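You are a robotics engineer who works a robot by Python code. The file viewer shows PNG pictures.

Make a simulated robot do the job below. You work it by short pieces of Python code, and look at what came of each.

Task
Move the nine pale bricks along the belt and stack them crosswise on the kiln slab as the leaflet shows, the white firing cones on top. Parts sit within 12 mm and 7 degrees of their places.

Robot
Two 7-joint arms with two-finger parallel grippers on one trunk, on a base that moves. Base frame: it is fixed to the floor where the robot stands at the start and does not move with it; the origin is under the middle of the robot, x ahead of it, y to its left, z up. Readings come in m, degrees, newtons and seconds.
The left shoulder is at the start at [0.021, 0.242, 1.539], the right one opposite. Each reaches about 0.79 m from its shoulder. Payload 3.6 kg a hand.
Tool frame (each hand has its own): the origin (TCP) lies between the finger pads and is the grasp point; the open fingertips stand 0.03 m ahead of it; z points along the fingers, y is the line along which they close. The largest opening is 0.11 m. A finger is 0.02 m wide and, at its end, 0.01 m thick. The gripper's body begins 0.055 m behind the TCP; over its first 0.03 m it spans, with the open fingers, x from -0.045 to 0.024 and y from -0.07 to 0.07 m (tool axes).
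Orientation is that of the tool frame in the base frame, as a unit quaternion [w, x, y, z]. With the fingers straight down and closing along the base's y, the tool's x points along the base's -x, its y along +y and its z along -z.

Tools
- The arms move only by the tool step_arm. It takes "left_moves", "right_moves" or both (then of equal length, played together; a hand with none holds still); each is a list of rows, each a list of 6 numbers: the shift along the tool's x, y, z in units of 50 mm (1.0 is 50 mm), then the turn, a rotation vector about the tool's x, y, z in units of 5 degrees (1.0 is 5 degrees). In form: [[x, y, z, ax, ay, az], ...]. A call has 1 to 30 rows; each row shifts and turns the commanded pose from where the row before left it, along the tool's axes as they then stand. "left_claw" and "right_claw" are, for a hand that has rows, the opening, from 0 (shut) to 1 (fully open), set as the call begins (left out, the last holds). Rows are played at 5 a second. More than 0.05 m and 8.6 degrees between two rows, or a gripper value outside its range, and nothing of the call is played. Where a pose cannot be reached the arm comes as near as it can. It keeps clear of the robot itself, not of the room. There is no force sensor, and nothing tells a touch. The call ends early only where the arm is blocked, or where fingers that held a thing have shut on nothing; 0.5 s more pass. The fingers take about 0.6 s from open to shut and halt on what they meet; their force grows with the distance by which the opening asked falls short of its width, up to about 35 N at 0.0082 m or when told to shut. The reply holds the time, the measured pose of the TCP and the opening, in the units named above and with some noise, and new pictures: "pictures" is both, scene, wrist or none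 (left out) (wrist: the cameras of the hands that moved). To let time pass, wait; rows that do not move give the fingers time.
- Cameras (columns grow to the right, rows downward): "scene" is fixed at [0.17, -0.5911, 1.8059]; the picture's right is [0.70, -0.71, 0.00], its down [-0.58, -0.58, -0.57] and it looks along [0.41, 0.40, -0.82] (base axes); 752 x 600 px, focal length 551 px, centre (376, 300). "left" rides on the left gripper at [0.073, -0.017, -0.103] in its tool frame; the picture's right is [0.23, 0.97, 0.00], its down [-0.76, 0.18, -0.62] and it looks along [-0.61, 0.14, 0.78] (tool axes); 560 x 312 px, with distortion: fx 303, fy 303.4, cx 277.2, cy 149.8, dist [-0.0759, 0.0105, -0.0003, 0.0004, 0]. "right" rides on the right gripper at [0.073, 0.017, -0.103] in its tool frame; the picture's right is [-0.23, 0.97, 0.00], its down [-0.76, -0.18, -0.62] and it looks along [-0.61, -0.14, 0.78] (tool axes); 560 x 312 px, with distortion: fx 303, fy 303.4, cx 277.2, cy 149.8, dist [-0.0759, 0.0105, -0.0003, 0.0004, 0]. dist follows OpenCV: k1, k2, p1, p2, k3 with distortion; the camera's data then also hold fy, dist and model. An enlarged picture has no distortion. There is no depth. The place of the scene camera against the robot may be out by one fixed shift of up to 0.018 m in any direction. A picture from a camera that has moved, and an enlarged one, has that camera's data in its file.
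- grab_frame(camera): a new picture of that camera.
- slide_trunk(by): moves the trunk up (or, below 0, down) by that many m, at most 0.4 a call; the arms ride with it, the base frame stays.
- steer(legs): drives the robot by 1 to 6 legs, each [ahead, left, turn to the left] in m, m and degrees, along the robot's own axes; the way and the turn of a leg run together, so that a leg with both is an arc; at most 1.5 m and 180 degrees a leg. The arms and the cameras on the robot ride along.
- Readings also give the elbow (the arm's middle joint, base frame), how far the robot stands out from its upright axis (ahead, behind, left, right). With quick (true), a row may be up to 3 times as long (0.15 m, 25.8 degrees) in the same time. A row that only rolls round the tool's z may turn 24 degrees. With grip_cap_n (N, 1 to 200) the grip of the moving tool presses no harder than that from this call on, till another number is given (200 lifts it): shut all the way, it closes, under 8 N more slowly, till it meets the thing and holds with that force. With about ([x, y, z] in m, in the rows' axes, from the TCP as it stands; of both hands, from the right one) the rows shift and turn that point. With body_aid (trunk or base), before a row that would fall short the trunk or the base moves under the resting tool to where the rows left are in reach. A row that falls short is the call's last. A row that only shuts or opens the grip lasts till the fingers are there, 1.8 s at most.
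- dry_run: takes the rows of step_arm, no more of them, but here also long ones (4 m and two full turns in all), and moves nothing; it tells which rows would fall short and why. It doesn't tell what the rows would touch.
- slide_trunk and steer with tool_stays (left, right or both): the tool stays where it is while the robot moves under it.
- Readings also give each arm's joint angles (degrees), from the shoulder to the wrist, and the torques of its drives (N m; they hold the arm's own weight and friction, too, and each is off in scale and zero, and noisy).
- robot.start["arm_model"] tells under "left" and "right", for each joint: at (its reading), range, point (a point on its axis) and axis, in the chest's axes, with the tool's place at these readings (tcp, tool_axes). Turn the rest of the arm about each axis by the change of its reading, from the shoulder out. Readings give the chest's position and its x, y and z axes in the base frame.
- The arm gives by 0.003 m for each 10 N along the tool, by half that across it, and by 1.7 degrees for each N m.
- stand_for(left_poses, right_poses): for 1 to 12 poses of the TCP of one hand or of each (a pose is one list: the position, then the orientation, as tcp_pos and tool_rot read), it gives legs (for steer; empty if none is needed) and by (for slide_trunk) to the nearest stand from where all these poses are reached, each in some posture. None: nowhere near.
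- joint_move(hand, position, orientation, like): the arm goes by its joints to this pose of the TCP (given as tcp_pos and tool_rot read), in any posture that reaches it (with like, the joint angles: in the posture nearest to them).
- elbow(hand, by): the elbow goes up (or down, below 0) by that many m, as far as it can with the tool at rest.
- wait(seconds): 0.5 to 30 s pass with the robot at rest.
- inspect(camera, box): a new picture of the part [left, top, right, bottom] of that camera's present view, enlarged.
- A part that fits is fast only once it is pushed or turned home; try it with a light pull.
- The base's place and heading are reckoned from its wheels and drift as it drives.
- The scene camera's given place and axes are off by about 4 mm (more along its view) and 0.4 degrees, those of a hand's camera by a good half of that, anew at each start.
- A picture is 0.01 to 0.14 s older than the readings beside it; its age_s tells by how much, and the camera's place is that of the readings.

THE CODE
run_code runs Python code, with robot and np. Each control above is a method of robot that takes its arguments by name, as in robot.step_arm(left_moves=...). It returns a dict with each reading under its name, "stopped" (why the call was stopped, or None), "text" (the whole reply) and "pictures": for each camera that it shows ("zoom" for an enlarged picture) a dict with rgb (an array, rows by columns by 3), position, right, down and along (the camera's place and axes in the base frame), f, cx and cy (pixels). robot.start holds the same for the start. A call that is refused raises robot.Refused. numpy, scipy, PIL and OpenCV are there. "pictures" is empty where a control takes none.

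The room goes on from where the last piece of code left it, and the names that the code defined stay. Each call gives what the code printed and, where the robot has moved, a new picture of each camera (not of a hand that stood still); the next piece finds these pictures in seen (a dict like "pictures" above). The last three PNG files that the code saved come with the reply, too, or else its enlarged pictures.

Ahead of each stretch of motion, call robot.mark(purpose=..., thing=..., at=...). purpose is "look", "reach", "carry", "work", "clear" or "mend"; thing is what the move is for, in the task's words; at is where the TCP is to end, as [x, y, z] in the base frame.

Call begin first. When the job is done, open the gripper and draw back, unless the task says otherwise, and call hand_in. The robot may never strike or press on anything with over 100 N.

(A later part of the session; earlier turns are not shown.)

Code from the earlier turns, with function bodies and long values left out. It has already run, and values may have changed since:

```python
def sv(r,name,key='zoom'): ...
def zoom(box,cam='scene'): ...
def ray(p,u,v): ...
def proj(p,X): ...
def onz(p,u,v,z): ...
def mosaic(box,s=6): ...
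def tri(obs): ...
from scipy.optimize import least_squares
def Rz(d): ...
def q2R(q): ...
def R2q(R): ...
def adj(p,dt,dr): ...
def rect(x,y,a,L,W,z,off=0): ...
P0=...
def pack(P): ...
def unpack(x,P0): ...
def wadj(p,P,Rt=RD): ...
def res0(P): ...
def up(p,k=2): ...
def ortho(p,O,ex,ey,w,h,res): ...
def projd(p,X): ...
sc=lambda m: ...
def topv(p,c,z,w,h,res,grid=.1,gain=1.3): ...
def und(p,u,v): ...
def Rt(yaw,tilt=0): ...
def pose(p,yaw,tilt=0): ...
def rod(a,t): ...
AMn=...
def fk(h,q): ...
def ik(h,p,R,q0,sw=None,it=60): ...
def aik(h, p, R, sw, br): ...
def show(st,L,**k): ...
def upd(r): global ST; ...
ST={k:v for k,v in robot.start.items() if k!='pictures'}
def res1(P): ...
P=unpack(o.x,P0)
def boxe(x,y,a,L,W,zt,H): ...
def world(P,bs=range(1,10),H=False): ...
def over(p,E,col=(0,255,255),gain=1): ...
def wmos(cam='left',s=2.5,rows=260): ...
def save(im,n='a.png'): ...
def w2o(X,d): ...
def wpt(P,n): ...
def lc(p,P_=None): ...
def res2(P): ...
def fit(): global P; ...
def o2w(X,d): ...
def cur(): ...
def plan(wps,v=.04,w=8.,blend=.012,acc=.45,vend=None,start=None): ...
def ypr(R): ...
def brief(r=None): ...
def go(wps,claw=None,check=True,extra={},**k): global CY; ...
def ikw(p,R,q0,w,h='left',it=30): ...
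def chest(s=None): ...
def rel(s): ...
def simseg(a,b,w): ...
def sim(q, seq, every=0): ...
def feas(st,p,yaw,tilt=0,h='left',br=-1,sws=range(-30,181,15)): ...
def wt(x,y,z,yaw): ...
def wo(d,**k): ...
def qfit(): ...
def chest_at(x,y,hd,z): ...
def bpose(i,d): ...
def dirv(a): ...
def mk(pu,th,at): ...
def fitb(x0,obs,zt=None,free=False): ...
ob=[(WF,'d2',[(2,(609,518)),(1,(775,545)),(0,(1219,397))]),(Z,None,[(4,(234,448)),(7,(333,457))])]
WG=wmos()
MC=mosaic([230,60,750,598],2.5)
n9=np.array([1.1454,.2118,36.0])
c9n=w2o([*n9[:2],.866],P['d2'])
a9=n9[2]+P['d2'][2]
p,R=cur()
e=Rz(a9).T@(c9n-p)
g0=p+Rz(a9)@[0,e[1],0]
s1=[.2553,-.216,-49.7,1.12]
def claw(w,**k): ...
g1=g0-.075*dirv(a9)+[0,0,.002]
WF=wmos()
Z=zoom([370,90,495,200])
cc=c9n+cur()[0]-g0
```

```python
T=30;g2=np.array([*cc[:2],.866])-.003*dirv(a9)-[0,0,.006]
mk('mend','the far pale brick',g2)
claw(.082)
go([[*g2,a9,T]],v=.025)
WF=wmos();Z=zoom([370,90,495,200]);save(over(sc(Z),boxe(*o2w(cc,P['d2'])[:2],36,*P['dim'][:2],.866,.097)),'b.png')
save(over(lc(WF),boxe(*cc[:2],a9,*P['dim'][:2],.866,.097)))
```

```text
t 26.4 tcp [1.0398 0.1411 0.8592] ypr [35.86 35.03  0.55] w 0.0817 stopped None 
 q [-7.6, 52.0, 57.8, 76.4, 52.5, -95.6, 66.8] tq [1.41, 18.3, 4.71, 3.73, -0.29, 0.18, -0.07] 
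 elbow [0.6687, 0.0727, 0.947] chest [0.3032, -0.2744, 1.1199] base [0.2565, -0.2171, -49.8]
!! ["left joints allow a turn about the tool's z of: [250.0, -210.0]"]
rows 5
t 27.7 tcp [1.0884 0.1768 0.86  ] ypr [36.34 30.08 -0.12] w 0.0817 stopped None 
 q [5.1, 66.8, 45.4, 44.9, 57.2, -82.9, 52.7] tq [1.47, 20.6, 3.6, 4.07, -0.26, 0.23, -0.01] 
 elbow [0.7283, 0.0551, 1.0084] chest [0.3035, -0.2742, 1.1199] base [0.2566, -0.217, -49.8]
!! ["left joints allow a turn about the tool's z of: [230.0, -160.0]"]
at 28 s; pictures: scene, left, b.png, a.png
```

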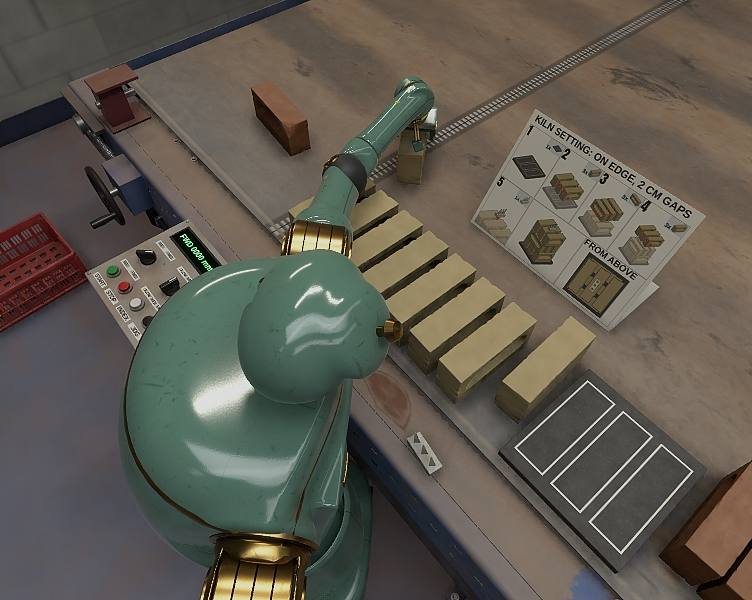

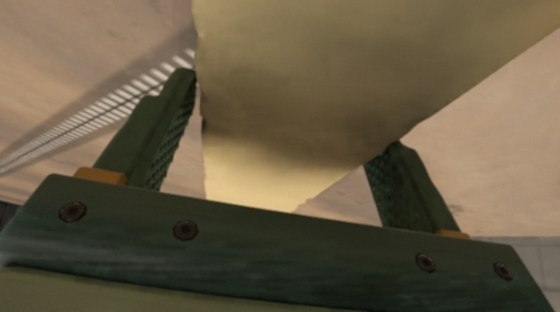

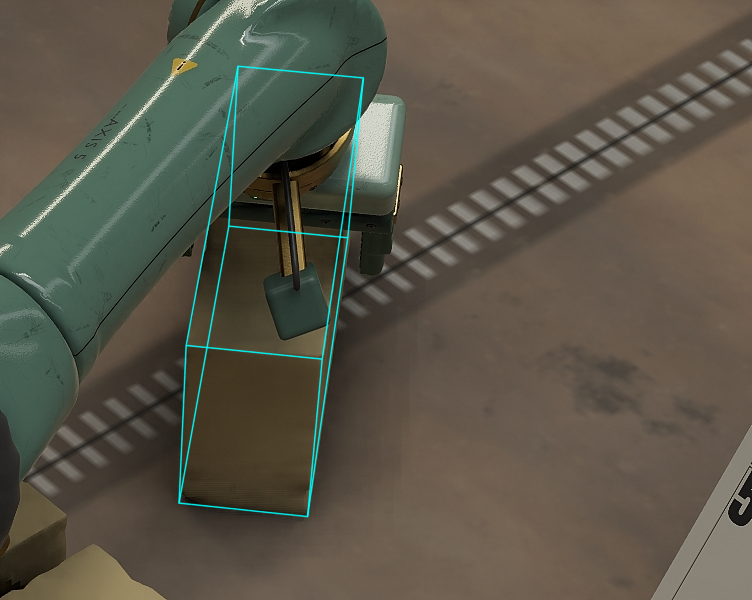

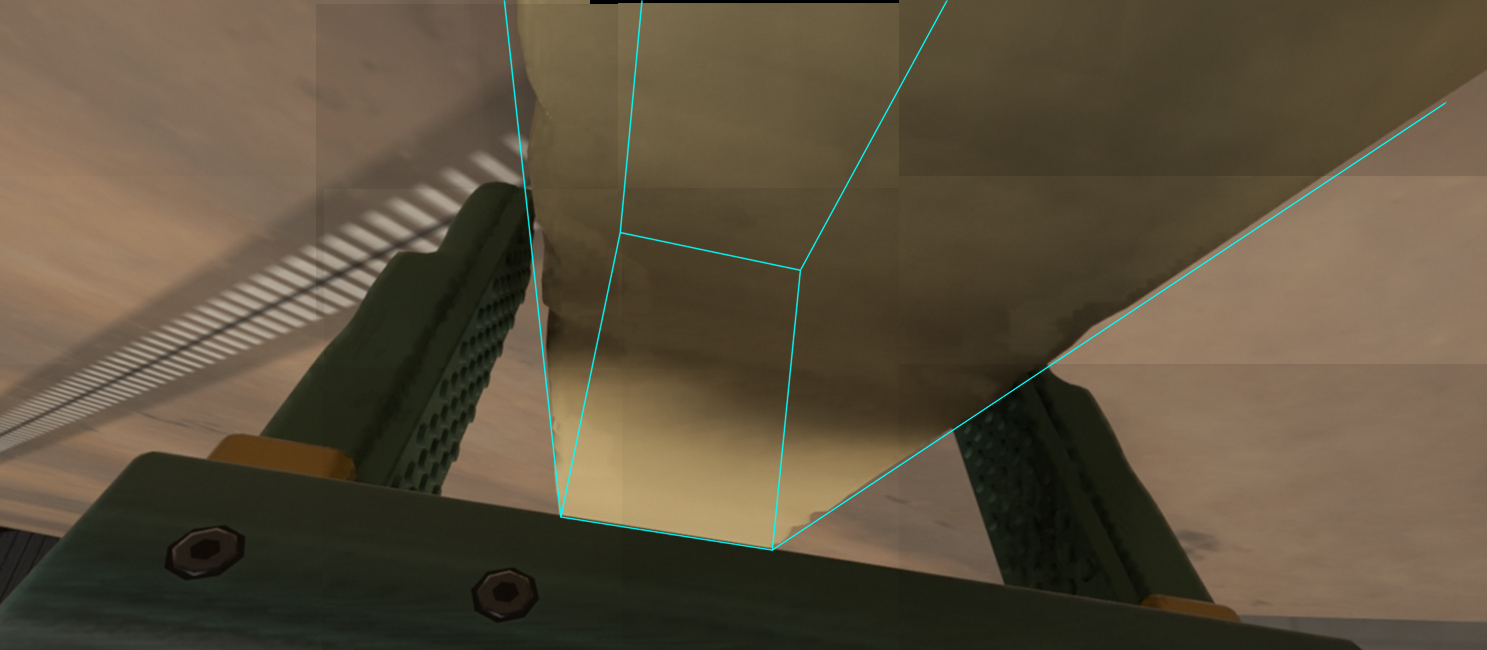

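```python
mk('reach','the far pale brick',g2)
claw(0);pg,Rg=cur()
up1=pg-.025*dirv(a9)+[0,0,.045]
mk('carry','the far pale brick',up1)
go([[*(pg+[0,0,.02]),a9,T],[*up1,a9,T]],v=.02)
HELD=(Rg.T@(np.array([*cc[:2],.866])-pg),Rg.T@Rz(a9))
def heldE():
    p,R=cur();return [(p+R@(HELD[0]+HELD[1]@A),p+R@(HELD[0]+HELD[1]@B)) for A,B in boxe(0,0,0,*P['dim'][:2],0,.097)]
def o2wE(E,d): return [(o2w(A,P[d]),o2w(B,P[d])) for A,B in E]
WF=wmos();Z=zoom([370,90,495,200]);save(over(sc(Z),o2wE(heldE(),'d2')),'b.png');save(over(lc(WF),heldE()))
def sim2(q,st,wps,n=10):
    o,B=st if len(st)==2 else chest_at(*st);rg=AMn['left']['rng'];mm=99;ez=9;em=0;j2=0;dq=0;Dm=0
    for a,b in zip(wps[:-1],wps[1:]):
        a,b=np.array(a),np.array(b);n=int(max(np.linalg.norm((b-a)[:3])/.04,abs(b-a)[3]/8,abs(b-a)[4]/8))+1
        for f in np.linspace(0,1,n+1)[1:]:
            x=a+(b-a)*f;qn,e=ikw(B.T@(x[:3]-o),B.T@Rt(*x[3:]),q,[1]*7);dq=max(dq,abs(qn-q).max());q=qn;ps=fk('left',q)[2];el=B@ps[3]+o
            mm=min(mm,np.minimum(q-rg[:,0],rg[:,1]-q).min());ez=min(ez,el[2]);em=max(em,e);j2=max(j2,q[1]);Dm=max(Dm,np.linalg.norm(ps[5]-ps[1]))
    return q,'m%.0f j2 %.0f ez%.2f dq%.0f D%.3f%s'%(mm,j2,ez,dq,Dm,' ERR' if em>1e-3 else '')
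def qat(st,x,sw):
    o,B=st if len(st)==2 else chest_at(*st);r=aik('left',B.T@(np.array(x[:3])-o),B.T@Rt(*x[3:]),sw,-1);return None if r is None else r[0]
jobs=[(7,[.695,-.735,.885,-6],10),(6,[.789,-.659,.98,-96],0),(4,[.619,-.641,.98,-96],0),(3,[.695,-.735,1.08,-6],15),(1,[.713,-.565,1.08,-6],15)]
for st in([.205,-.385,-49.7,1.28],[.215,-.41,-42,1.29]):
    print(st)
    for b,t,tl in jobs:
        x,y,_=P['b%d'%b];w=[[x,y,.866,-6,tl],[x,y,1.0,-6,tl],[.77,-.33 if b<6 else -.45,max(1,t[2]+.02),(t[3]-6)/2,tl],[t[0],t[1],max(1.,t[2]+.03),t[3],tl],[*t,tl]]
        print(' ',b,[(sw,sim2(qat(st,w[0],sw),st,w)[1]) for sw in(30,45,60)])
```

```text
t 28.7 tcp [1.0895 0.1768 0.8595] ypr [36.34 30.08 -0.12] w 0.0638 stopped None 
 q [5.3, 66.9, 45.1, 44.6, 57.2, -82.8, 52.6] tq [2.09, 22.57, 4.32, 4.27, -0.25, 0.4, -0.16] 
 elbow [0.7286, 0.0516, 1.0114] chest [0.3035, -0.2742, 1.1199] base [0.2566, -0.217, -49.8]
!! ["left joints allow a turn about the tool's z of: [230.0, -160.0]"]
rows 5
t 30.2 tcp [1.0692 0.1625 0.9004] ypr [36.5  29.58  0.14] w 0.0638 stopped None 
 q [-0.3, 63.3, 57.1, 60.6, 59.2, -99.9, 61.2] tq [5.06, 35.27, 8.88, 9.94, -1.36, 1.11, -0.05] 
 elbow [0.7129, 0.0636, 0.9979] chest [0.3064, -0.2729, 1.1199] base [0.2566, -0.217, -49.8]
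!! ["left joints allow a turn about the tool's z of: [240.0, -170.0]"]
[0.205, -0.385, -49.7, 1.28]
  7 [(30, 'm2 j2 44 ez1.00 dq17 D0.562'), (45, 'm10 j2 54 ez1.03 dq11 D0.562'), (60, 'm10 j2 67 ez1.08 dq16 D0.562')]
  6 [(30, 'm-56 j2 52 ez1.01 dq20 D0.548'), (45, 'm11 j2 61 ez1.05 dq16 D0.548'), (60, 'm15 j2 76 ez1.09 dq20 D0.548')]
  4 [(30, 'm5 j2 56 ez1.02 dq11 D0.437'), (45, 'm16 j2 69 ez1.06 dq15 D0.437'), (60, 'm-10 j2 157 ez1.10 dq18 D0.437')]
  3 [(30, 'm-18 j2 165 ez1.02 dq11 D0.515'), (45, 'm-15 j2 162 ez1.06 dq10 D0.515'), (60, 'm-13 j2 160 ez1.10 dq10 D0.515')]
  1 [(30, 'm7 j2 133 ez1.08 dq11 D0.541'), (45, 'm-5 j2 129 ez1.10 dq11 D0.541'), (60, 'm-16 j2 127 ez1.13 dq11 D0.541')]
[0.215, -0.41, -42, 1.29]
  7 [(30, 'm-1 j2 39 ez1.00 dq17 D0.574'), (45, 'm13 j2 51 ez1.04 dq10 D0.574'), (60, 'm13 j2 63 ez1.09 dq12 D0.574')]
  6 [(30, 'm-63 j2 50 ez1.01 dq18 D0.560'), (45, 'm8 j2 58 ez1.05 dq16 D0.560'), (60, 'm18 j2 69 ez1.10 dq16 D0.560')]
  4 [(30, 'm-0 j2 51 ez1.02 dq11 D0.448'), (45, 'm13 j2 63 ez1.06 dq14 D0.448'), (60, 'm19 j2 82 ez1.09 dq26 D0.448')]
  3 [(30, 'm-29 j2 176 ez1.03 dq22 D0.524'), (45, 'm-26 j2 173 ez1.06 dq11 D0.524'), (60, 'm-23 j2 170 ez1.10 dq10 D0.524')]
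  1 [(30, 'm-1 j2 148 ez1.08 dq13 D0.547'), (45, 'm2 j2 141 ez1.11 dq11 D0.547'), (60, 'm-8 j2 137 ez1.13 dq11 D0.547')]
at 30 s; pictures: scene, left, b.png, a.png
```

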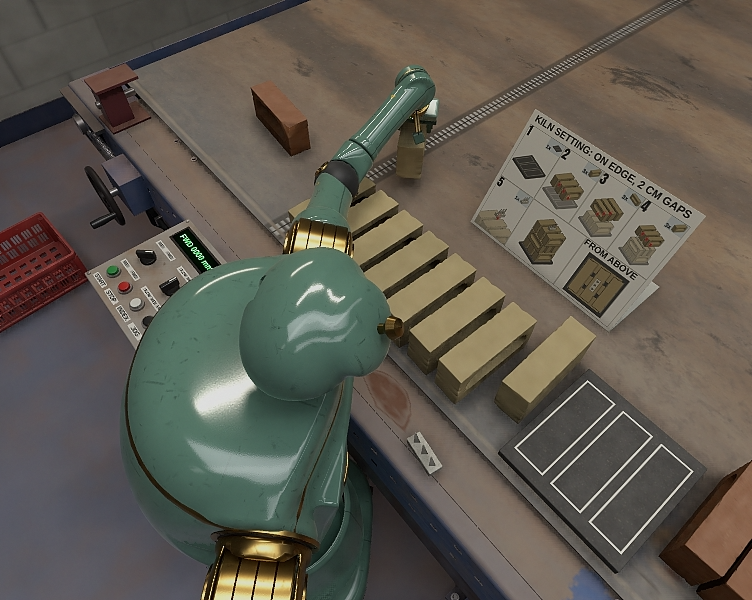

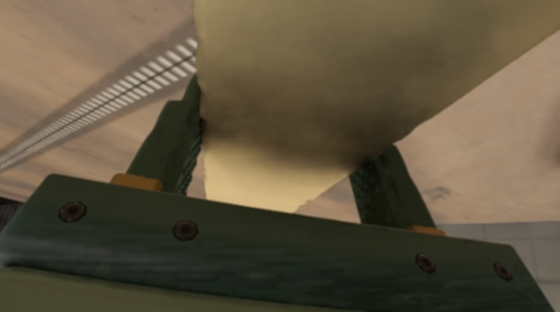

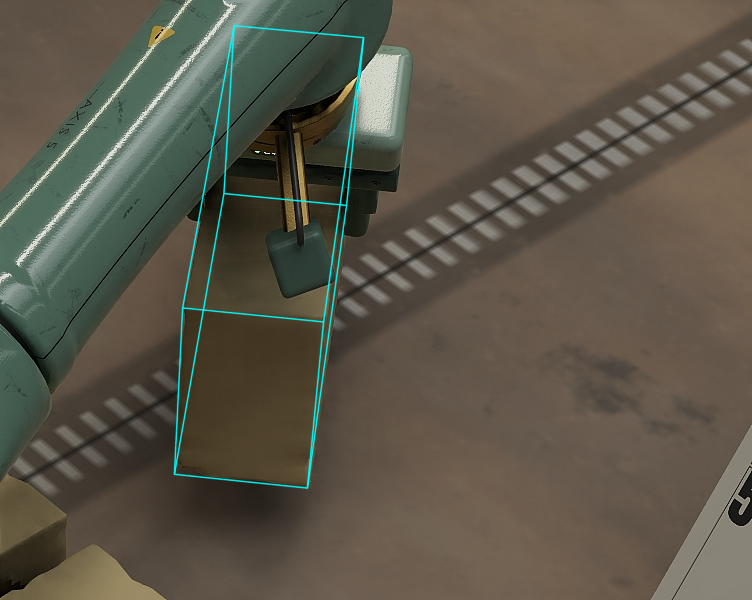

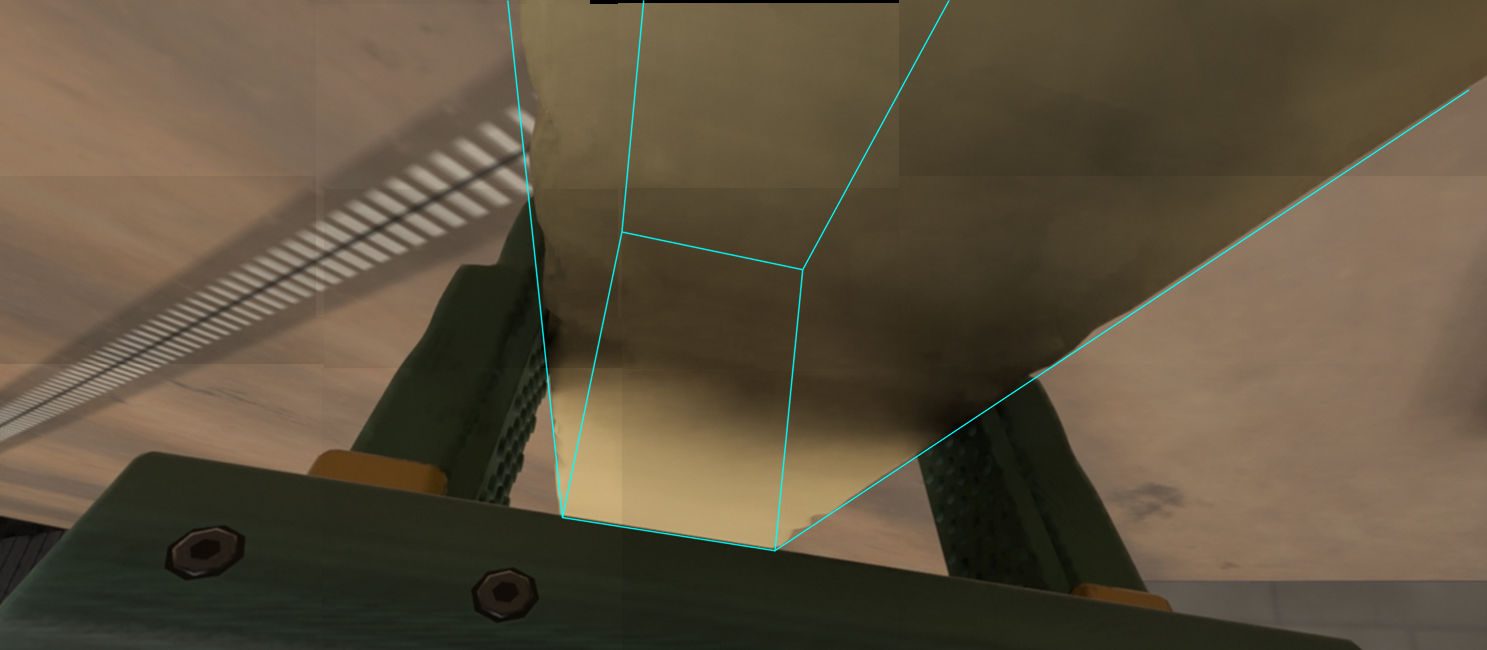

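```python
def alt(q):
    q=np.array(q,float);q[0]+=180;q[1]=180-q[1];q[2]+=180;return (q+180)%360-180
def qat2(st,x,sw):
    q=qat(st,x,sw)
    if q is None:return None
    return min((q,alt(q)),key=lambda q:abs(q[0]-75)+abs(q[2]+70))
jobs=[(7,[.695,-.735,.885,-6],0),(6,[.789,-.659,.98,-96],0),(5,[.704,-.65,.98,-96],0),(4,[.619,-.641,.98,-96],0),(3,[.695,-.735,1.08,-6],10),(2,[.704,-.65,1.08,-6],10),(1,[.713,-.565,1.08,-6],10)]
for st in([.205,-.39,-49.7,1.24],[.21,-.41,-42,1.24]):
    print(st)
    for b,t,tl in jobs:
        x,y,_=P['b%d'%b];w=[[x,y,.866,-6,tl],[x,y,1.0,-6,tl],[.77,-.33 if b<6 else -.45,max(1,t[2]+.02),(t[3]-6)/2,tl],[t[0],t[1],max(1.,t[2]+.03),t[3],tl],[*t,tl]]
        for sw in(60,75,90,105):
            q=qat2(st,w[0],sw);qe,s=sim2(q,st,w);print(' ',b,sw,np.round(q),np.round(qe),s)
```

```text
[0.205, -0.39, -49.7, 1.24]
  7 60 [ -11.   51.    5.  121.   90. -118.  104.] [  59.   10.  -44.   59.   79. -119.  114.] m12 j2 80 ez1.06 dq27 D0.551
  7 75 [ -12.   64.   -2.  121.   89. -103.  104.] [-81. 170.  44.  59. 137. -64.  98.] m-23 j2 170 ez1.12 dq23 D0.551
  7 90 [ -6.  76. -16. 121.  88. -87. 105.] [-80. 170.  43.  59. 138. -63.  98.] m-23 j2 170 ez1.19 dq18 D0.551
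  7 105 [ 60.  85. -90. 121.  87. -72. 105.] [ 74.  18. -78.  59.  99. -99. 114.] m12 j2 95 ez1.12 dq9 D0.551
  6 60 [ 151.  135. -153.  121.   90. -116.   88.] [ 110.   30. -129.   69.  136.  -76.    5.] m-17 j2 131 ez1.07 dq20 D0.527
  6 75 [ 143.  124. -154.  121.   89. -101.   88.] [ 106.   32. -122.   69.  131.  -81.    8.] m-0 j2 122 ez1.12 dq10 D0.527
  6 90 [ 131.  112. -152.  121.   88.  -86.   89.] [ 103.   34. -115.   69.  127.  -85.   11.] m5 j2 115 ez1.16 dq10 D0.527
  6 105 [ 105.  102. -136.  121.   86.  -70.   90.] [  96.   36. -102.   69.  122.  -93.   15.] m12 j2 112 ez1.21 dq10 D0.527
  5 60 [ 142.  142. -138.  117.   91. -115.   71.] [ 115.   31. -130.   90.  127.  -71.   22.] m-4 j2 139 ez1.08 dq13 D0.466
  5 75 [ 131.  133. -138.  117.   90.  -99.   70.] [ 108.   35. -119.   90.  122.  -80.   27.] m15 j2 131 ez1.13 dq8 D0.466
  5 90 [ 118.  124. -136.  117.   90.  -84.   70.] [ 100.   38. -107.   90.  119.  -89.   31.] m16 j2 126 ez1.17 dq8 D0.466
  5 105 [  99.  115. -129.  117.   89.  -69.   71.] [ 91.  39. -94.  90. 116. -99.  35.] m16 j2 125 ez1.21 dq8 D0.466
  4 60 [ 138.  146. -126.  109.   92. -113.   53.] [ 113.   31. -123.  105.  118.  -74.   42.] m3 j2 144 ez1.08 dq9 D0.413
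  4 75 [ 127.  139. -128.  109.   93.  -98.   53.] [ 104.   35. -112.  105.  116.  -85.   47.] m9 j2 138 ez1.13 dq8 D0.413
  4 90 [ 114.  132. -129.  109.   94.  -83.   52.] [  95.   37. -100.  105.  114.  -95.   51.] m13 j2 134 ez1.18 dq7 D0.413
  4 105 [  99.  125. -126.  109.   95.  -68.   51.] [  86.   37.  -89.  105.  114. -106.   54.] m14 j2 133 ez1.19 dq8 D0.413
  3 60 [ 135.  153. -116.  101.   86.  -97.   30.] [  96.   23.  -83.   76.  119. -120.  136.] m-4 j2 151 ez1.08 dq10 D0.511
  3 75 [ 123.  147. -120.  101.   88.  -84.   30.] [  89.   22.  -72.   76.  116. -131.  141.] m0 j2 147 ez1.13 dq10 D0.511
  3 90 [ 112.  141. -124.  101.   90.  -70.   31.] [  82.   19.  -59.   76.  115. -144.  147.] m3 j2 144 ez1.18 dq11 D0.511
  3 105 [  99.  135. -125.  101.   92.  -56.   30.] [  76.   14.  -47.   76.  118. -161.  155.] m3 j2 142 ez1.15 dq18 D0.511
  2 60 [ 134.  149. -110.   84.   90.  -94.   13.] [  92.   39.  -79.   97.  122. -126.  144.] m-1 j2 148 ez1.09 dq8 D0.474
  2 75 [ 124.  145. -115.   84.   94.  -82.   12.] [  84.   37.  -68.   97.  124. -137.  150.] m2 j2 145 ez1.14 dq9 D0.474
  2 90 [ 113.  141. -120.   84.  100.  -70.   11.] [  77.   34.  -57.   97.  128. -151.  158.] m4 j2 143 ez1.16 dq12 D0.474
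  2 105 [ 102.  135. -125.   84.  106.  -57.    8.] [  74.   32.  -53.   97.  132. -160.  164.] m4 j2 141 ez1.15 dq35 D0.474
  1 60 [ 134.  140. -106.   59.   93.  -90.   -6.] [  88.   54.  -74.  113.  125. -128.  146.] m4 j2 143 ez1.11 dq11 D0.541
  1 75 [ 126.  138. -113.   59.  102.  -81.   -7.] [  78.   52.  -61.  113.  129. -141.  153.] m5 j2 142 ez1.14 dq11 D0.541
  1 90 [ 117.  135. -120.   59.  111.  -72.  -10.] [  70.   48.  -50.  113.  136. -155.  163.] m6 j2 141 ez1.15 dq17 D0.541
  1 105 [ 108.  131. -127.   59.  121.  -62.  -14.] [-36. 142.  32. 113. 126. -68. 117.] m5 j2 142 ez1.21 dq16 D0.541
[0.21, -0.41, -42, 1.24]
  7 60 [   3.   53.   -9.  118.   91. -119.  104.] [  61.    1.  -46.   52.   76. -117.  109.] m15 j2 71 ez1.06 dq14 D0.565
  7 75 [   9.   64.  -24.  118.   90. -103.  104.] [  62.    2.  -49.   52.   78. -115.  109.] m15 j2 78 ez1.08 dq12 D0.565
  7 90 [ 31.  74. -53. 118.  89. -88. 104.] [  66.    5.  -59.   52.   85. -110.  110.] m15 j2 83 ez1.09 dq10 D0.565
  7 105 [  81.   76. -110.  118.   89.  -73.  104.] [ 83.   8. -99.  52. 112. -87. 107.] m15 j2 85 ez1.16 dq10 D0.565
  6 60 [ -17.   50.   15.  119.   91. -117.   89.] [  61.    7.  -20.   63.   84. -150.   24.] m5 j2 80 ez1.07 dq27 D0.541
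  6 75 [ -22.   62.   10.  119.   90. -102.   89.] [-74. 158.  57.  63. 135. -80.   4.] m-11 j2 158 ez1.12 dq14 D0.541
  6 90 [-27.  74.   6. 119.  89. -86.  89.] [-76. 157.  61.  63. 132. -83.   5.] m-10 j2 157 ez1.17 dq14 D0.541
  6 105 [ 146.   93. -175.  119.   88.  -71.   89.] [ 103.   23. -118.   63.  132.  -83.    6.] m-11 j2 106 ez1.18 dq17 D0.541
  5 60 [ 150.  135. -147.  115.   91. -115.   72.] [ 114.   22. -130.   86.  130.  -70.   18.] m-14 j2 132 ez1.07 dq14 D0.480
  5 75 [ 140.  125. -148.  115.   91. -100.   71.] [ 109.   25. -122.   86.  126.  -77.   22.] m6 j2 123 ez1.12 dq8 D0.480
  5 90 [ 127.  114. -145.  115.   91.  -85.   71.] [ 104.   27. -113.   86.  122.  -84.   26.] m11 j2 117 ez1.17 dq9 D0.480
  5 105 [ 103.  105. -131.  115.   90.  -69.   71.] [  96.   30. -101.   86.  118.  -94.   30.] m18 j2 115 ez1.21 dq9 D0.480
  4 60 [ 144.  139. -135.  107.   92. -113.   55.] [ 114.   21. -125.  101.  121.  -70.   37.] m1 j2 136 ez1.08 dq11 D0.427
  4 75 [ 133.  130. -136.  107.   93.  -98.   54.] [ 107.   25. -115.  101.  118.  -80.   42.] m18 j2 129 ez1.13 dq8 D0.427
  4 90 [ 119.  122. -134.  107.   94.  -83.   53.] [  99.   27. -106.  101.  116.  -90.   46.] m21 j2 124 ez1.17 dq8 D0.427
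  4 105 [ 100.  114. -127.  107.   96.  -68.   52.] [  91.   29.  -95.  101.  114. -101.   50.] m22 j2 123 ez1.21 dq8 D0.427
  3 60 [ 139.  145. -123.  101.   86.  -97.   31.] [ 103.   14.  -95.   71.  122. -108.  128.] m4 j2 143 ez1.08 dq10 D0.525
  3 75 [ 127.  138. -126.  101.   88.  -84.   32.] [  98.   14.  -85.   71.  118. -117.  131.] m9 j2 138 ez1.13 dq10 D0.525
  3 90 [ 115.  132. -127.  101.   90.  -70.   32.] [  91.   13.  -75.   71.  115. -127.  135.] m13 j2 134 ez1.18 dq10 D0.525
  3 105 [ 100.  125. -126.  101.   92.  -56.   32.] [  85.   11.  -64.   71.  112. -138.  140.] m14 j2 133 ez1.19 dq10 D0.525
  2 60 [ 139.  141. -117.   84.   89.  -94.   14.] [ 102.   31.  -91.   93.  121. -113.  136.] m7 j2 140 ez1.09 dq8 D0.475
  2 75 [ 127.  137. -121.   84.   94.  -82.   14.] [  94.   30.  -81.   93.  121. -123.  140.] m11 j2 136 ez1.13 dq9 D0.475
  2 90 [ 116.  131. -125.   84.   99.  -70.   13.] [  87.   29.  -71.   93.  122. -134.  146.] m13 j2 134 ez1.18 dq10 D0.475
  2 105 [ 103.  126. -126.   84.  106.  -57.   10.] [  80.   26.  -61.   93.  124. -147.  152.] m15 j2 132 ez1.17 dq13 D0.475
  1 60 [ 140.  133. -114.   59.   93.  -90.   -5.] [  99.   46.  -88.  110.  122. -117.  138.] m13 j2 134 ez1.11 dq11 D0.541
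  1 75 [ 131.  130. -120.   59.  101.  -81.   -6.] [  90.   45.  -76.  110.  124. -127.  143.] m14 j2 133 ez1.14 dq11 D0.541
  1 90 [ 121.  126. -126.   59.  111.  -71.   -8.] [  81.   43.  -65.  110.  127. -140.  150.] m15 j2 132 ez1.17 dq11 D0.541
  1 105 [ 111.  122. -130.   59.  121.  -62.  -12.] [  74.   40.  -56.  110.  133. -153.  158.] m11 j2 131 ez1.16 dq18 D0.541
at 30 s; pictures: none, as the robot has not moved
```

```python
mk('carry','the far pale brick',[.966,.072,1.02])
r=upd(robot.slide_trunk(by=0.122));brief(r);print(ST['right_tcp_pos'])
assert not r['stopped'] and cur()[0][2]>1.0
r=upd(robot.steer(legs=[[0.1115,-0.168,7.8]]));brief(r);print(ST['right_tcp_pos'],ST['chest axes']);CY=[ypr(cur()[1])[0],T]
WF=wmos();Z=zoom([350,40,500,190]);save(over(sc(Z),o2wE(heldE(),'d2')),'b.png');save(over(lc(WF),heldE()))
```

```text
t 32.2 tcp [1.0695 0.162  1.024 ] ypr [36.77 29.52 -0.05] w 0.0638 stopped None 
 q [21.9, 58.6, 51.2, 55.4, 39.4, -102.5, 53.8] tq [8.0, 32.65, 3.36, 12.55, -0.99, 1.34, -0.06] 
 elbow [0.7222, 0.0363, 1.1093] chest [0.2814, -0.2411, 1.2417] base [0.2566, -0.217, -49.8]
[0.2553, -0.688, 0.7791]
t 34.5 tcp [0.9716 0.0723 1.0238] ypr [44.35 29.61 -0.06] w 0.0638 stopped None 
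 q [21.9, 58.6, 51.2, 55.3, 39.3, -102.4, 53.8] tq [7.92, 33.75, 3.22, 12.3, -0.98, 1.56, -0.05] 
 elbow [0.6454, -0.1043, 1.1072] chest [0.2437, -0.4348, 1.2417] base [0.2126, -0.41, -42.0]
[0.2771, -0.8817, 0.7809] [[0.7392, -0.6655, -0.104], [0.6688, 0.7434, -0.0032], [0.0794, -0.0672, 0.9946]]
at 34 s; pictures: scene, right, left, b.png, a.png
```

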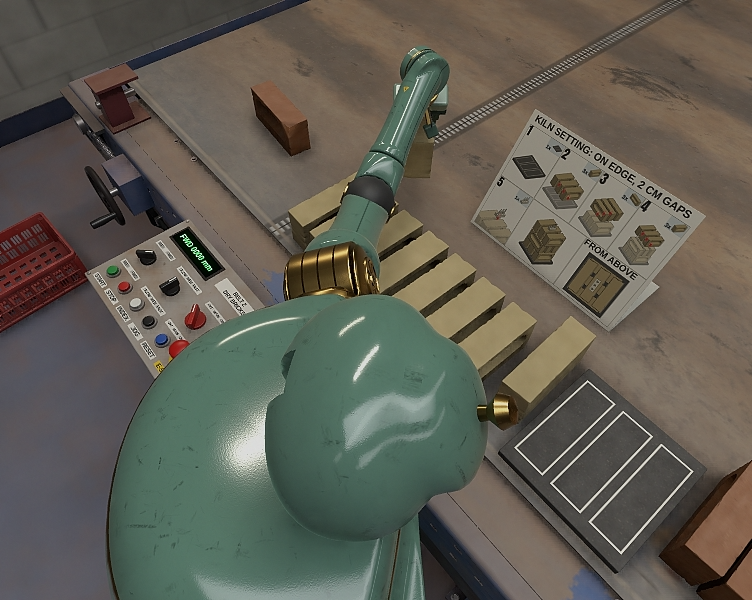

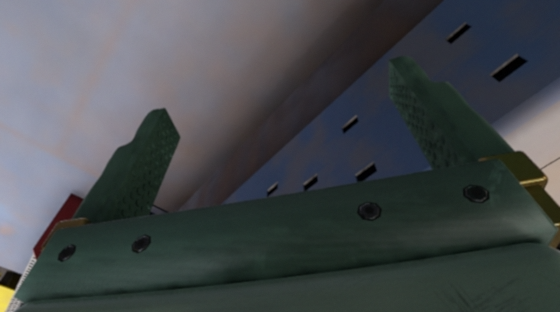

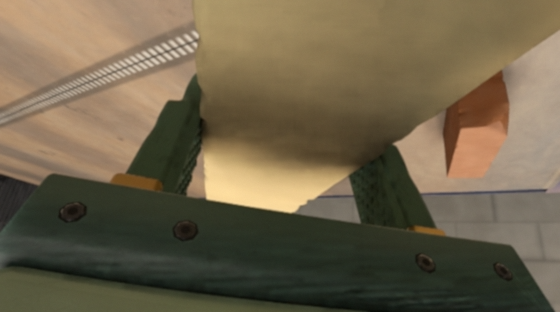

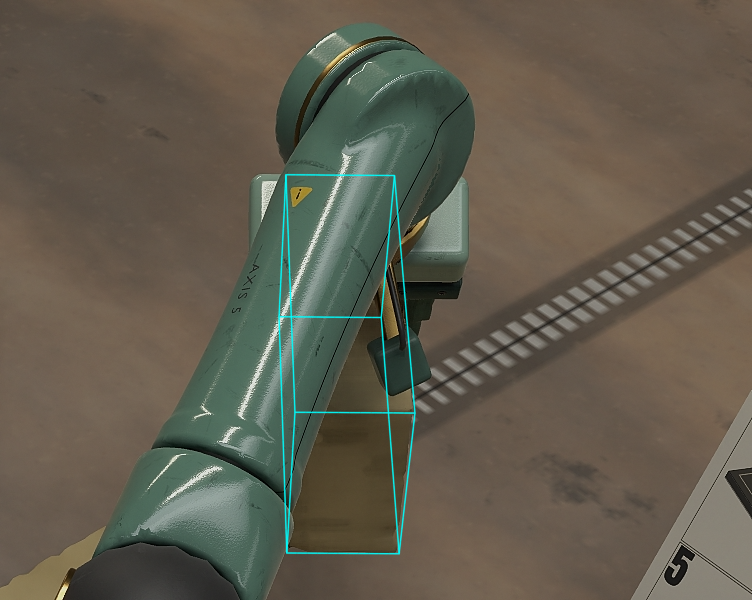

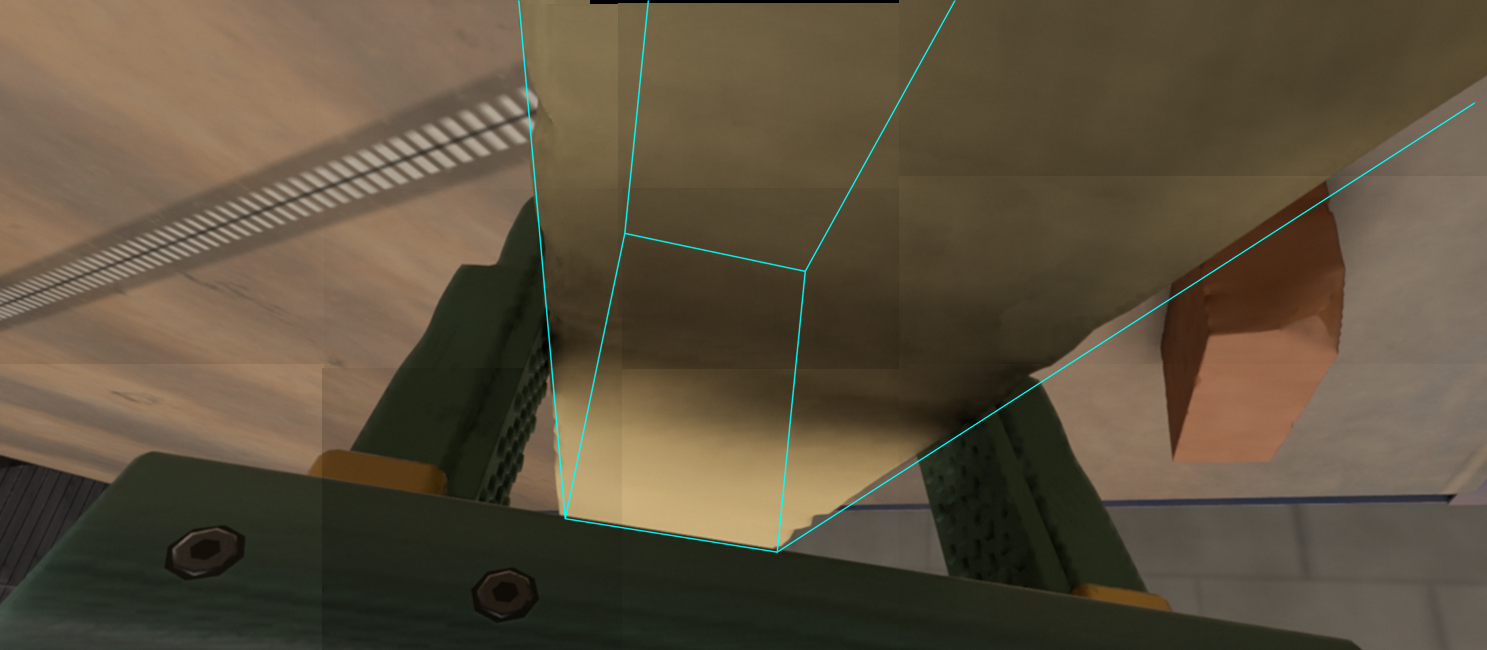

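```python
P0['d3']=[0,0,0];P['d3']=P['d2'].copy()
def simQ(wps,v=False,**k):
    rows,Q=plan(wps,**k);o,B=chest();q=ST['left_joint angles'];rg=AMn['left']['rng'];out=[]
    for x in Q:
        q,e=ikw(B.T@(x[:3]-o),B.T@Rt(*x[3:]),q,[1]*7);ps=fk('left',q)[2];el=B@ps[3]+o
        out.append([*q,np.minimum(q-rg[:,0],rg[:,1]-q).min(),el[2],np.linalg.norm(ps[5]-ps[1])])
        if v:print(np.round(x,3),np.round(q),np.round(el,3))
    out=np.array(out);print(len(rows),'rows; end',np.round(q),'margin %.0f elbow z %.3f D %.3f dq %.0f'%(out[:,7].min(),out[:,8].min(),out[:,9].max(),np.abs(np.diff(out[:,:7],axis=0)).max()),'|',robot.dry_run(left_moves=rows[:30])['text'])
def slot(layer,k,d='d3'):
    x,y,a,t,l,w,p=P['slab'];off=p*(1-k)
    X=np.array([x,y,P['z0'][0]+t+layer*P['dim'][2]])+Rz(a)@([0,off,0] if layer%2 else [off,0,0])
    return w2o(X,P[d]),a+P[d][2]
s,a=slot(1,0);print(s,a)
for w in ([wt(.79,-.20,1.01,-25),[.72,-.50,1.0,-125,T],[.715,-.59,.99,-170,T],[s[0],s[1]-.008,.915,a-180,T]],
 [[.86,-.15,1.01,-20,T],[.72,-.585,1.0,-170,T],[s[0],s[1]-.008,.915,a-180,T]],
 [[.88,-.2,1.02,-10,T],[.72,-.585,1.0,-170,T],[s[0],s[1]-.008,.915,a-180,T]]):
    simQ(w,w=8.5)
simQ(w,v=True,w=8.5)
```

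```text
[ 0.7198 -0.5604  0.8853] -5.435835167189125
30 rows; end [  48.   20.  -25.   70.  150. -181.  -27.] margin -17 elbow z 0.979 D 0.551 dq 10 | every row is in reach
30 rows; end [  48.   20.  -25.   70.  151. -182.  -26.] margin -18 elbow z 0.978 D 0.551 dq 10 | every row is in reach
31 rows; end [  49.   20.  -26.   70.  156. -186.  -22.] margin -22 elbow z 0.974 D 0.550 dq 11 | every row is in reach
[ 0.968  0.062  1.024 42.373 30.   ] [  21.   57.   53.   59.   40. -104.   53.] [ 0.643 -0.103  1.095]
[ 0.959  0.036  1.023 37.1   30.   ] [  19.   52.   55.   69.   43. -110.   52.] [ 0.634 -0.113  1.072]
[ 0.947 -0.001  1.023 29.777 30.   ] [  18.   46.   57.   79.   47. -117.   50.] [ 0.624 -0.128  1.048]
[ 0.935 -0.037  1.022 22.454 30.   ] [  18.   41.   57.   88.   52. -123.   48.] [ 0.615 -0.143  1.028]
[ 0.922 -0.074  1.022 15.13  30.   ] [  18.   37.   56.   95.   57. -128.   47.] [ 0.607 -0.159  1.013]
[ 0.91  -0.111  1.021  7.807 30.   ] [  19.   33.   55.  102.   62. -134.   47.] [ 0.6   -0.175  1.   ]
[ 0.898 -0.147  1.021  0.484 30.   ] [  19.   30.   53.  107.   67. -139.   46.] [ 0.593 -0.191  0.99 ]
[ 0.885 -0.184  1.02  -6.886 30.   ] [  20.   26.   51.  111.   72. -144.   47.] [ 0.587 -0.206  0.982]
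[  0.875  -0.212   1.019 -15.066  30.   ] [  20.   25.   50.  114.   79. -148.   46.] [ 0.583 -0.214  0.977]
[  0.867  -0.232   1.018 -23.293  30.   ] [  19.   24.   49.  115.   85. -151.   44.] [ 0.579 -0.215  0.975]
[  0.858  -0.252   1.017 -31.52   30.   ] [  19.   24.   47.  116.   92. -153.   43.] [ 0.577 -0.213  0.974]
[  0.85   -0.272   1.016 -39.746  30.   ] [  18.   25.   45.  116.   98. -155.   41.] [ 0.575 -0.208  0.974]
[  0.842  -0.291   1.015 -47.973  30.   ] [  17.   26.   43.  116.  104. -155.   39.] [ 0.575 -0.204  0.975]
[  0.834  -0.311   1.014 -56.2    30.   ] [  16.   27.   40.  116.  109. -155.   36.] [ 0.576 -0.2    0.976]
[  0.826  -0.331   1.013 -64.426  30.   ] [  17.   27.   37.  115.  113. -156.   34.] [ 0.579 -0.198  0.979]
[  0.817  -0.351   1.012 -72.653  30.   ] [  17.   28.   34.  114.  118. -156.   31.] [ 0.584 -0.198  0.982]
[  0.809  -0.371   1.011 -80.88   30.   ] [  18.   29.   30.  113.  122. -157.   28.] [ 0.59  -0.2    0.985]
[  0.801  -0.39    1.01  -89.106  30.   ] [  20.   30.   26.  112.  125. -157.   24.] [ 0.597 -0.203  0.989]
[  0.793  -0.41    1.009 -97.333  30.   ] [  22.   31.   22.  110.  129. -158.   21.] [ 0.605 -0.208  0.994]
[   0.784   -0.43     1.008 -105.56    30.   ] [  24.   31.   17.  108.  132. -159.   18.] [ 0.614 -0.215  0.999]
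[   0.776   -0.45     1.007 -113.786   30.   ] [  27.   32.   12.  105.  135. -160.   15.] [ 0.623 -0.224  1.005]
[   0.768   -0.47     1.006 -122.013   30.   ] [  30.   32.    6.  102.  138. -161.   12.] [ 0.632 -0.235  1.011]
[   0.76    -0.489    1.005 -130.24    30.   ] [  34.   32.    1.   99.  142. -163.    9.] [ 0.641 -0.248  1.018]
[   0.752   -0.509    1.004 -138.466   30.   ] [  38.   31.   -5.   96.  145. -165.    5.] [ 0.649 -0.263  1.026]
[   0.743   -0.529    1.003 -146.693   30.   ] [  42.   30.  -11.   92.  148. -167.    2.] [ 0.657 -0.28   1.035]
[   0.735   -0.549    1.002 -154.92    30.   ] [  46.   29.  -16.   88.  151. -169.   -2.] [ 0.664 -0.298  1.045]
[   0.727   -0.569    1.001 -163.146   30.   ] [  51.   27.  -22.   83.  154. -171.   -5.] [ 0.669 -0.318  1.056]
[   0.72    -0.582    0.99  -171.373   30.   ] [  53.   25.  -27.   78.  156. -174.  -10.] [ 0.669 -0.335  1.062]
[   0.72    -0.576    0.953 -178.604   30.   ] [  51.   23.  -27.   74.  156. -180.  -16.] [ 0.659 -0.339  1.049]
[   0.72    -0.57     0.925 -183.573   30.   ] [  49.   21.  -26.   71.  156. -184.  -20.] [ 0.651 -0.343  1.041]
[   0.72    -0.568    0.915 -185.436   30.   ] [  49.   20.  -26.   70.  156. -186.  -22.] [ 0.648 -0.344  1.038]
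31 rows; end [  49.   20.  -26.   70.  156. -186.  -22.] margin -22 elbow z 0.974 D 0.550 dq 11 | every row is in reach
at 34 s; pictures: scene
```

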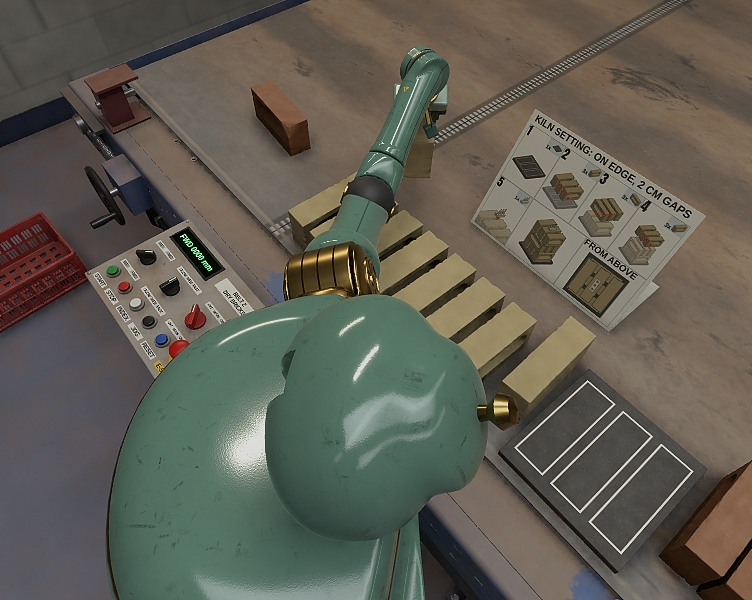

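```python
end=[[.72,-.585,1.0,-170,T],[s[0],s[1]-.008,.915,a-180,T]]
for w in ([[.84,0,1.01,-45,T]]+end,[[.88,0,1.0,-70,T]]+end,[[.78,-.05,1.0,-10,T]]+end,end,[[.76,-.3,1.0,-40,T]]+end):
    simQ(w,w=8.5)
p,R=cur()
for sw in(45,55,65):
    q=qat(chest(),[*p,*CY],sw);print(sw,np.round(q),(chest()[1]@fk('left',q)[2][3]+chest()[0]),sim2(q,chest(),[[*p,*CY],[.86,-.15,1.01,-20,T]]+end))
```

```text
30 rows; end [  49.   20.  -26.   70.  145. -175.  -32.] margin -11 elbow z 1.026 D 0.554 dq 10 | every row is in reach
33 rows; end [  49.   20.  -26.   70.  143. -173.  -34.] margin -9 elbow z 1.038 D 0.559 dq 12 | every row is in reach
30 rows; end [  49.   20.  -26.   70.  154. -185.  -23.] margin -21 elbow z 0.963 D 0.548 dq 13 | every row is in reach
30 rows; end [  48.   20.  -25.   70.  148. -179.  -29.] margin -15 elbow z 0.996 D 0.552 dq 8 | every row is in reach
31 rows; end [  49.   21.  -27.   70.  160. -190.  -18.] margin -26 elbow z 0.944 D 0.549 dq 12 | every row is in reach
45 [ -2.  69.  43.  55.  63. -94.  65.] [ 0.6239 -0.0518  1.141 ] (array([  51.3364,   24.7447,  -34.6675,   69.6224,  132.7809, -153.2343,  -50.4707]), 'm11 j2 63 ez1.04 dq11 D0.534')
55 [-12.  72.  43.  55.  69. -91.  68.] [ 0.6197 -0.0414  1.1573] (array([  52.8773,   26.6049,  -38.8672,   69.6234,  131.7056, -147.4238,  -54.3955]), 'm17 j2 66 ez1.06 dq11 D0.534')
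65 [-22.  75.  44.  55.  75. -86.  69.] [ 0.6171 -0.0334  1.1753] (array([  54.4553,   28.2257,  -42.8532,   69.6242,  131.323 , -142.6198,  -57.4788]), 'm21 j2 75 ez1.07 dq18 D0.534')
at 34 s; pictures: scene
```

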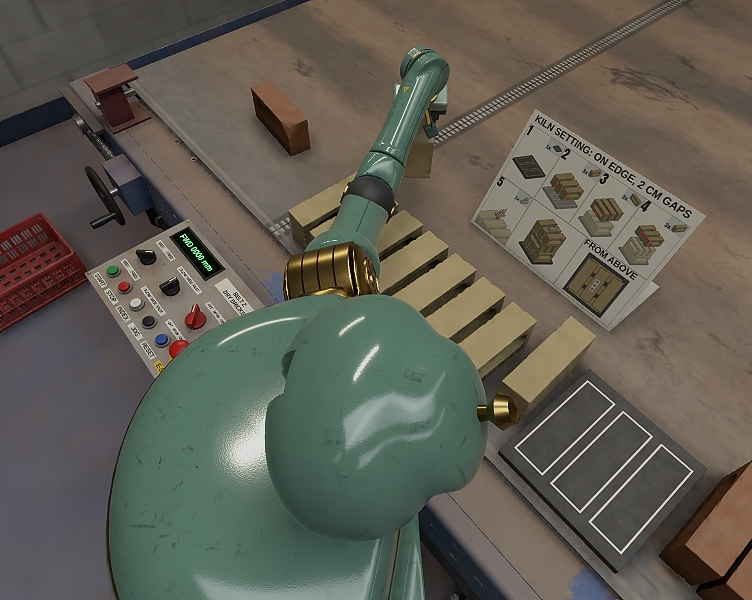

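```python
def tcp_for(s,yaw,tilt): return s-Rt(yaw,tilt)@HELD[0]
tg=tcp_for(s,a-180,T);print(tg)
mk('carry','the far pale brick',tg)
r=upd(robot.elbow(hand='left',by=0.045));brief(r)
w=[[.86,-.15,1.012,-20,T],[.72,-.58,1.0,-170,T],[*(tg+[0,0,.025]),a-180,T]]
simQ(w,w=8.5)
go(w,w=8.5)
WF=wmos();Z=mosaic([470,300,720,590],4);save(over(dict(sc(Z),rgb=over(sc(Z),world(P,bs=[8]),(255,0,0))),o2wE(heldE(),'d3')),'b.png');save(over(lc(WF),heldE()+wo('d3',bs=[7,8])))
```

```text
[ 0.7221 -0.5599  0.8788]
t 35.8 tcp [0.9707 0.0717 1.0241] ypr [44.35 29.61 -0.06] w 0.0638 stopped None 
 q [-7.6, 70.2, 43.5, 55.8, 66.5, -93.0, 66.8] tq [7.44, 35.19, 10.37, 7.37, -1.76, 0.94, -0.08] 
 elbow [0.617, -0.0455, 1.148] chest [0.2436, -0.4351, 1.2417] base [0.2126, -0.4099, -42.0]
30 rows; end [  50.   26.  -35.   70.  130. -150.  -55.] margin 14 elbow z 1.049 D 0.550 dq 10 | every row is in reach
rows 30
t 42.3 tcp [ 0.7197 -0.5618  0.9025] ypr [174.98  29.57   0.14] w 0.0638 stopped None 
 q [51.3, 27.9, -39.0, 70.3, 128.7, -143.7, -58.2] tq [22.64, 4.24, 9.69, 6.82, 2.45, 1.13, 0.01] 
 elbow [0.6635, -0.3196, 1.0548] chest [0.2424, -0.4368, 1.2408] base [0.2126, -0.4099, -42.0]
!! ["left joints allow a turn about the tool's z of: [120.0, -270.0]"]
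at 42 s; pictures: scene, left, b.png, a.png
```

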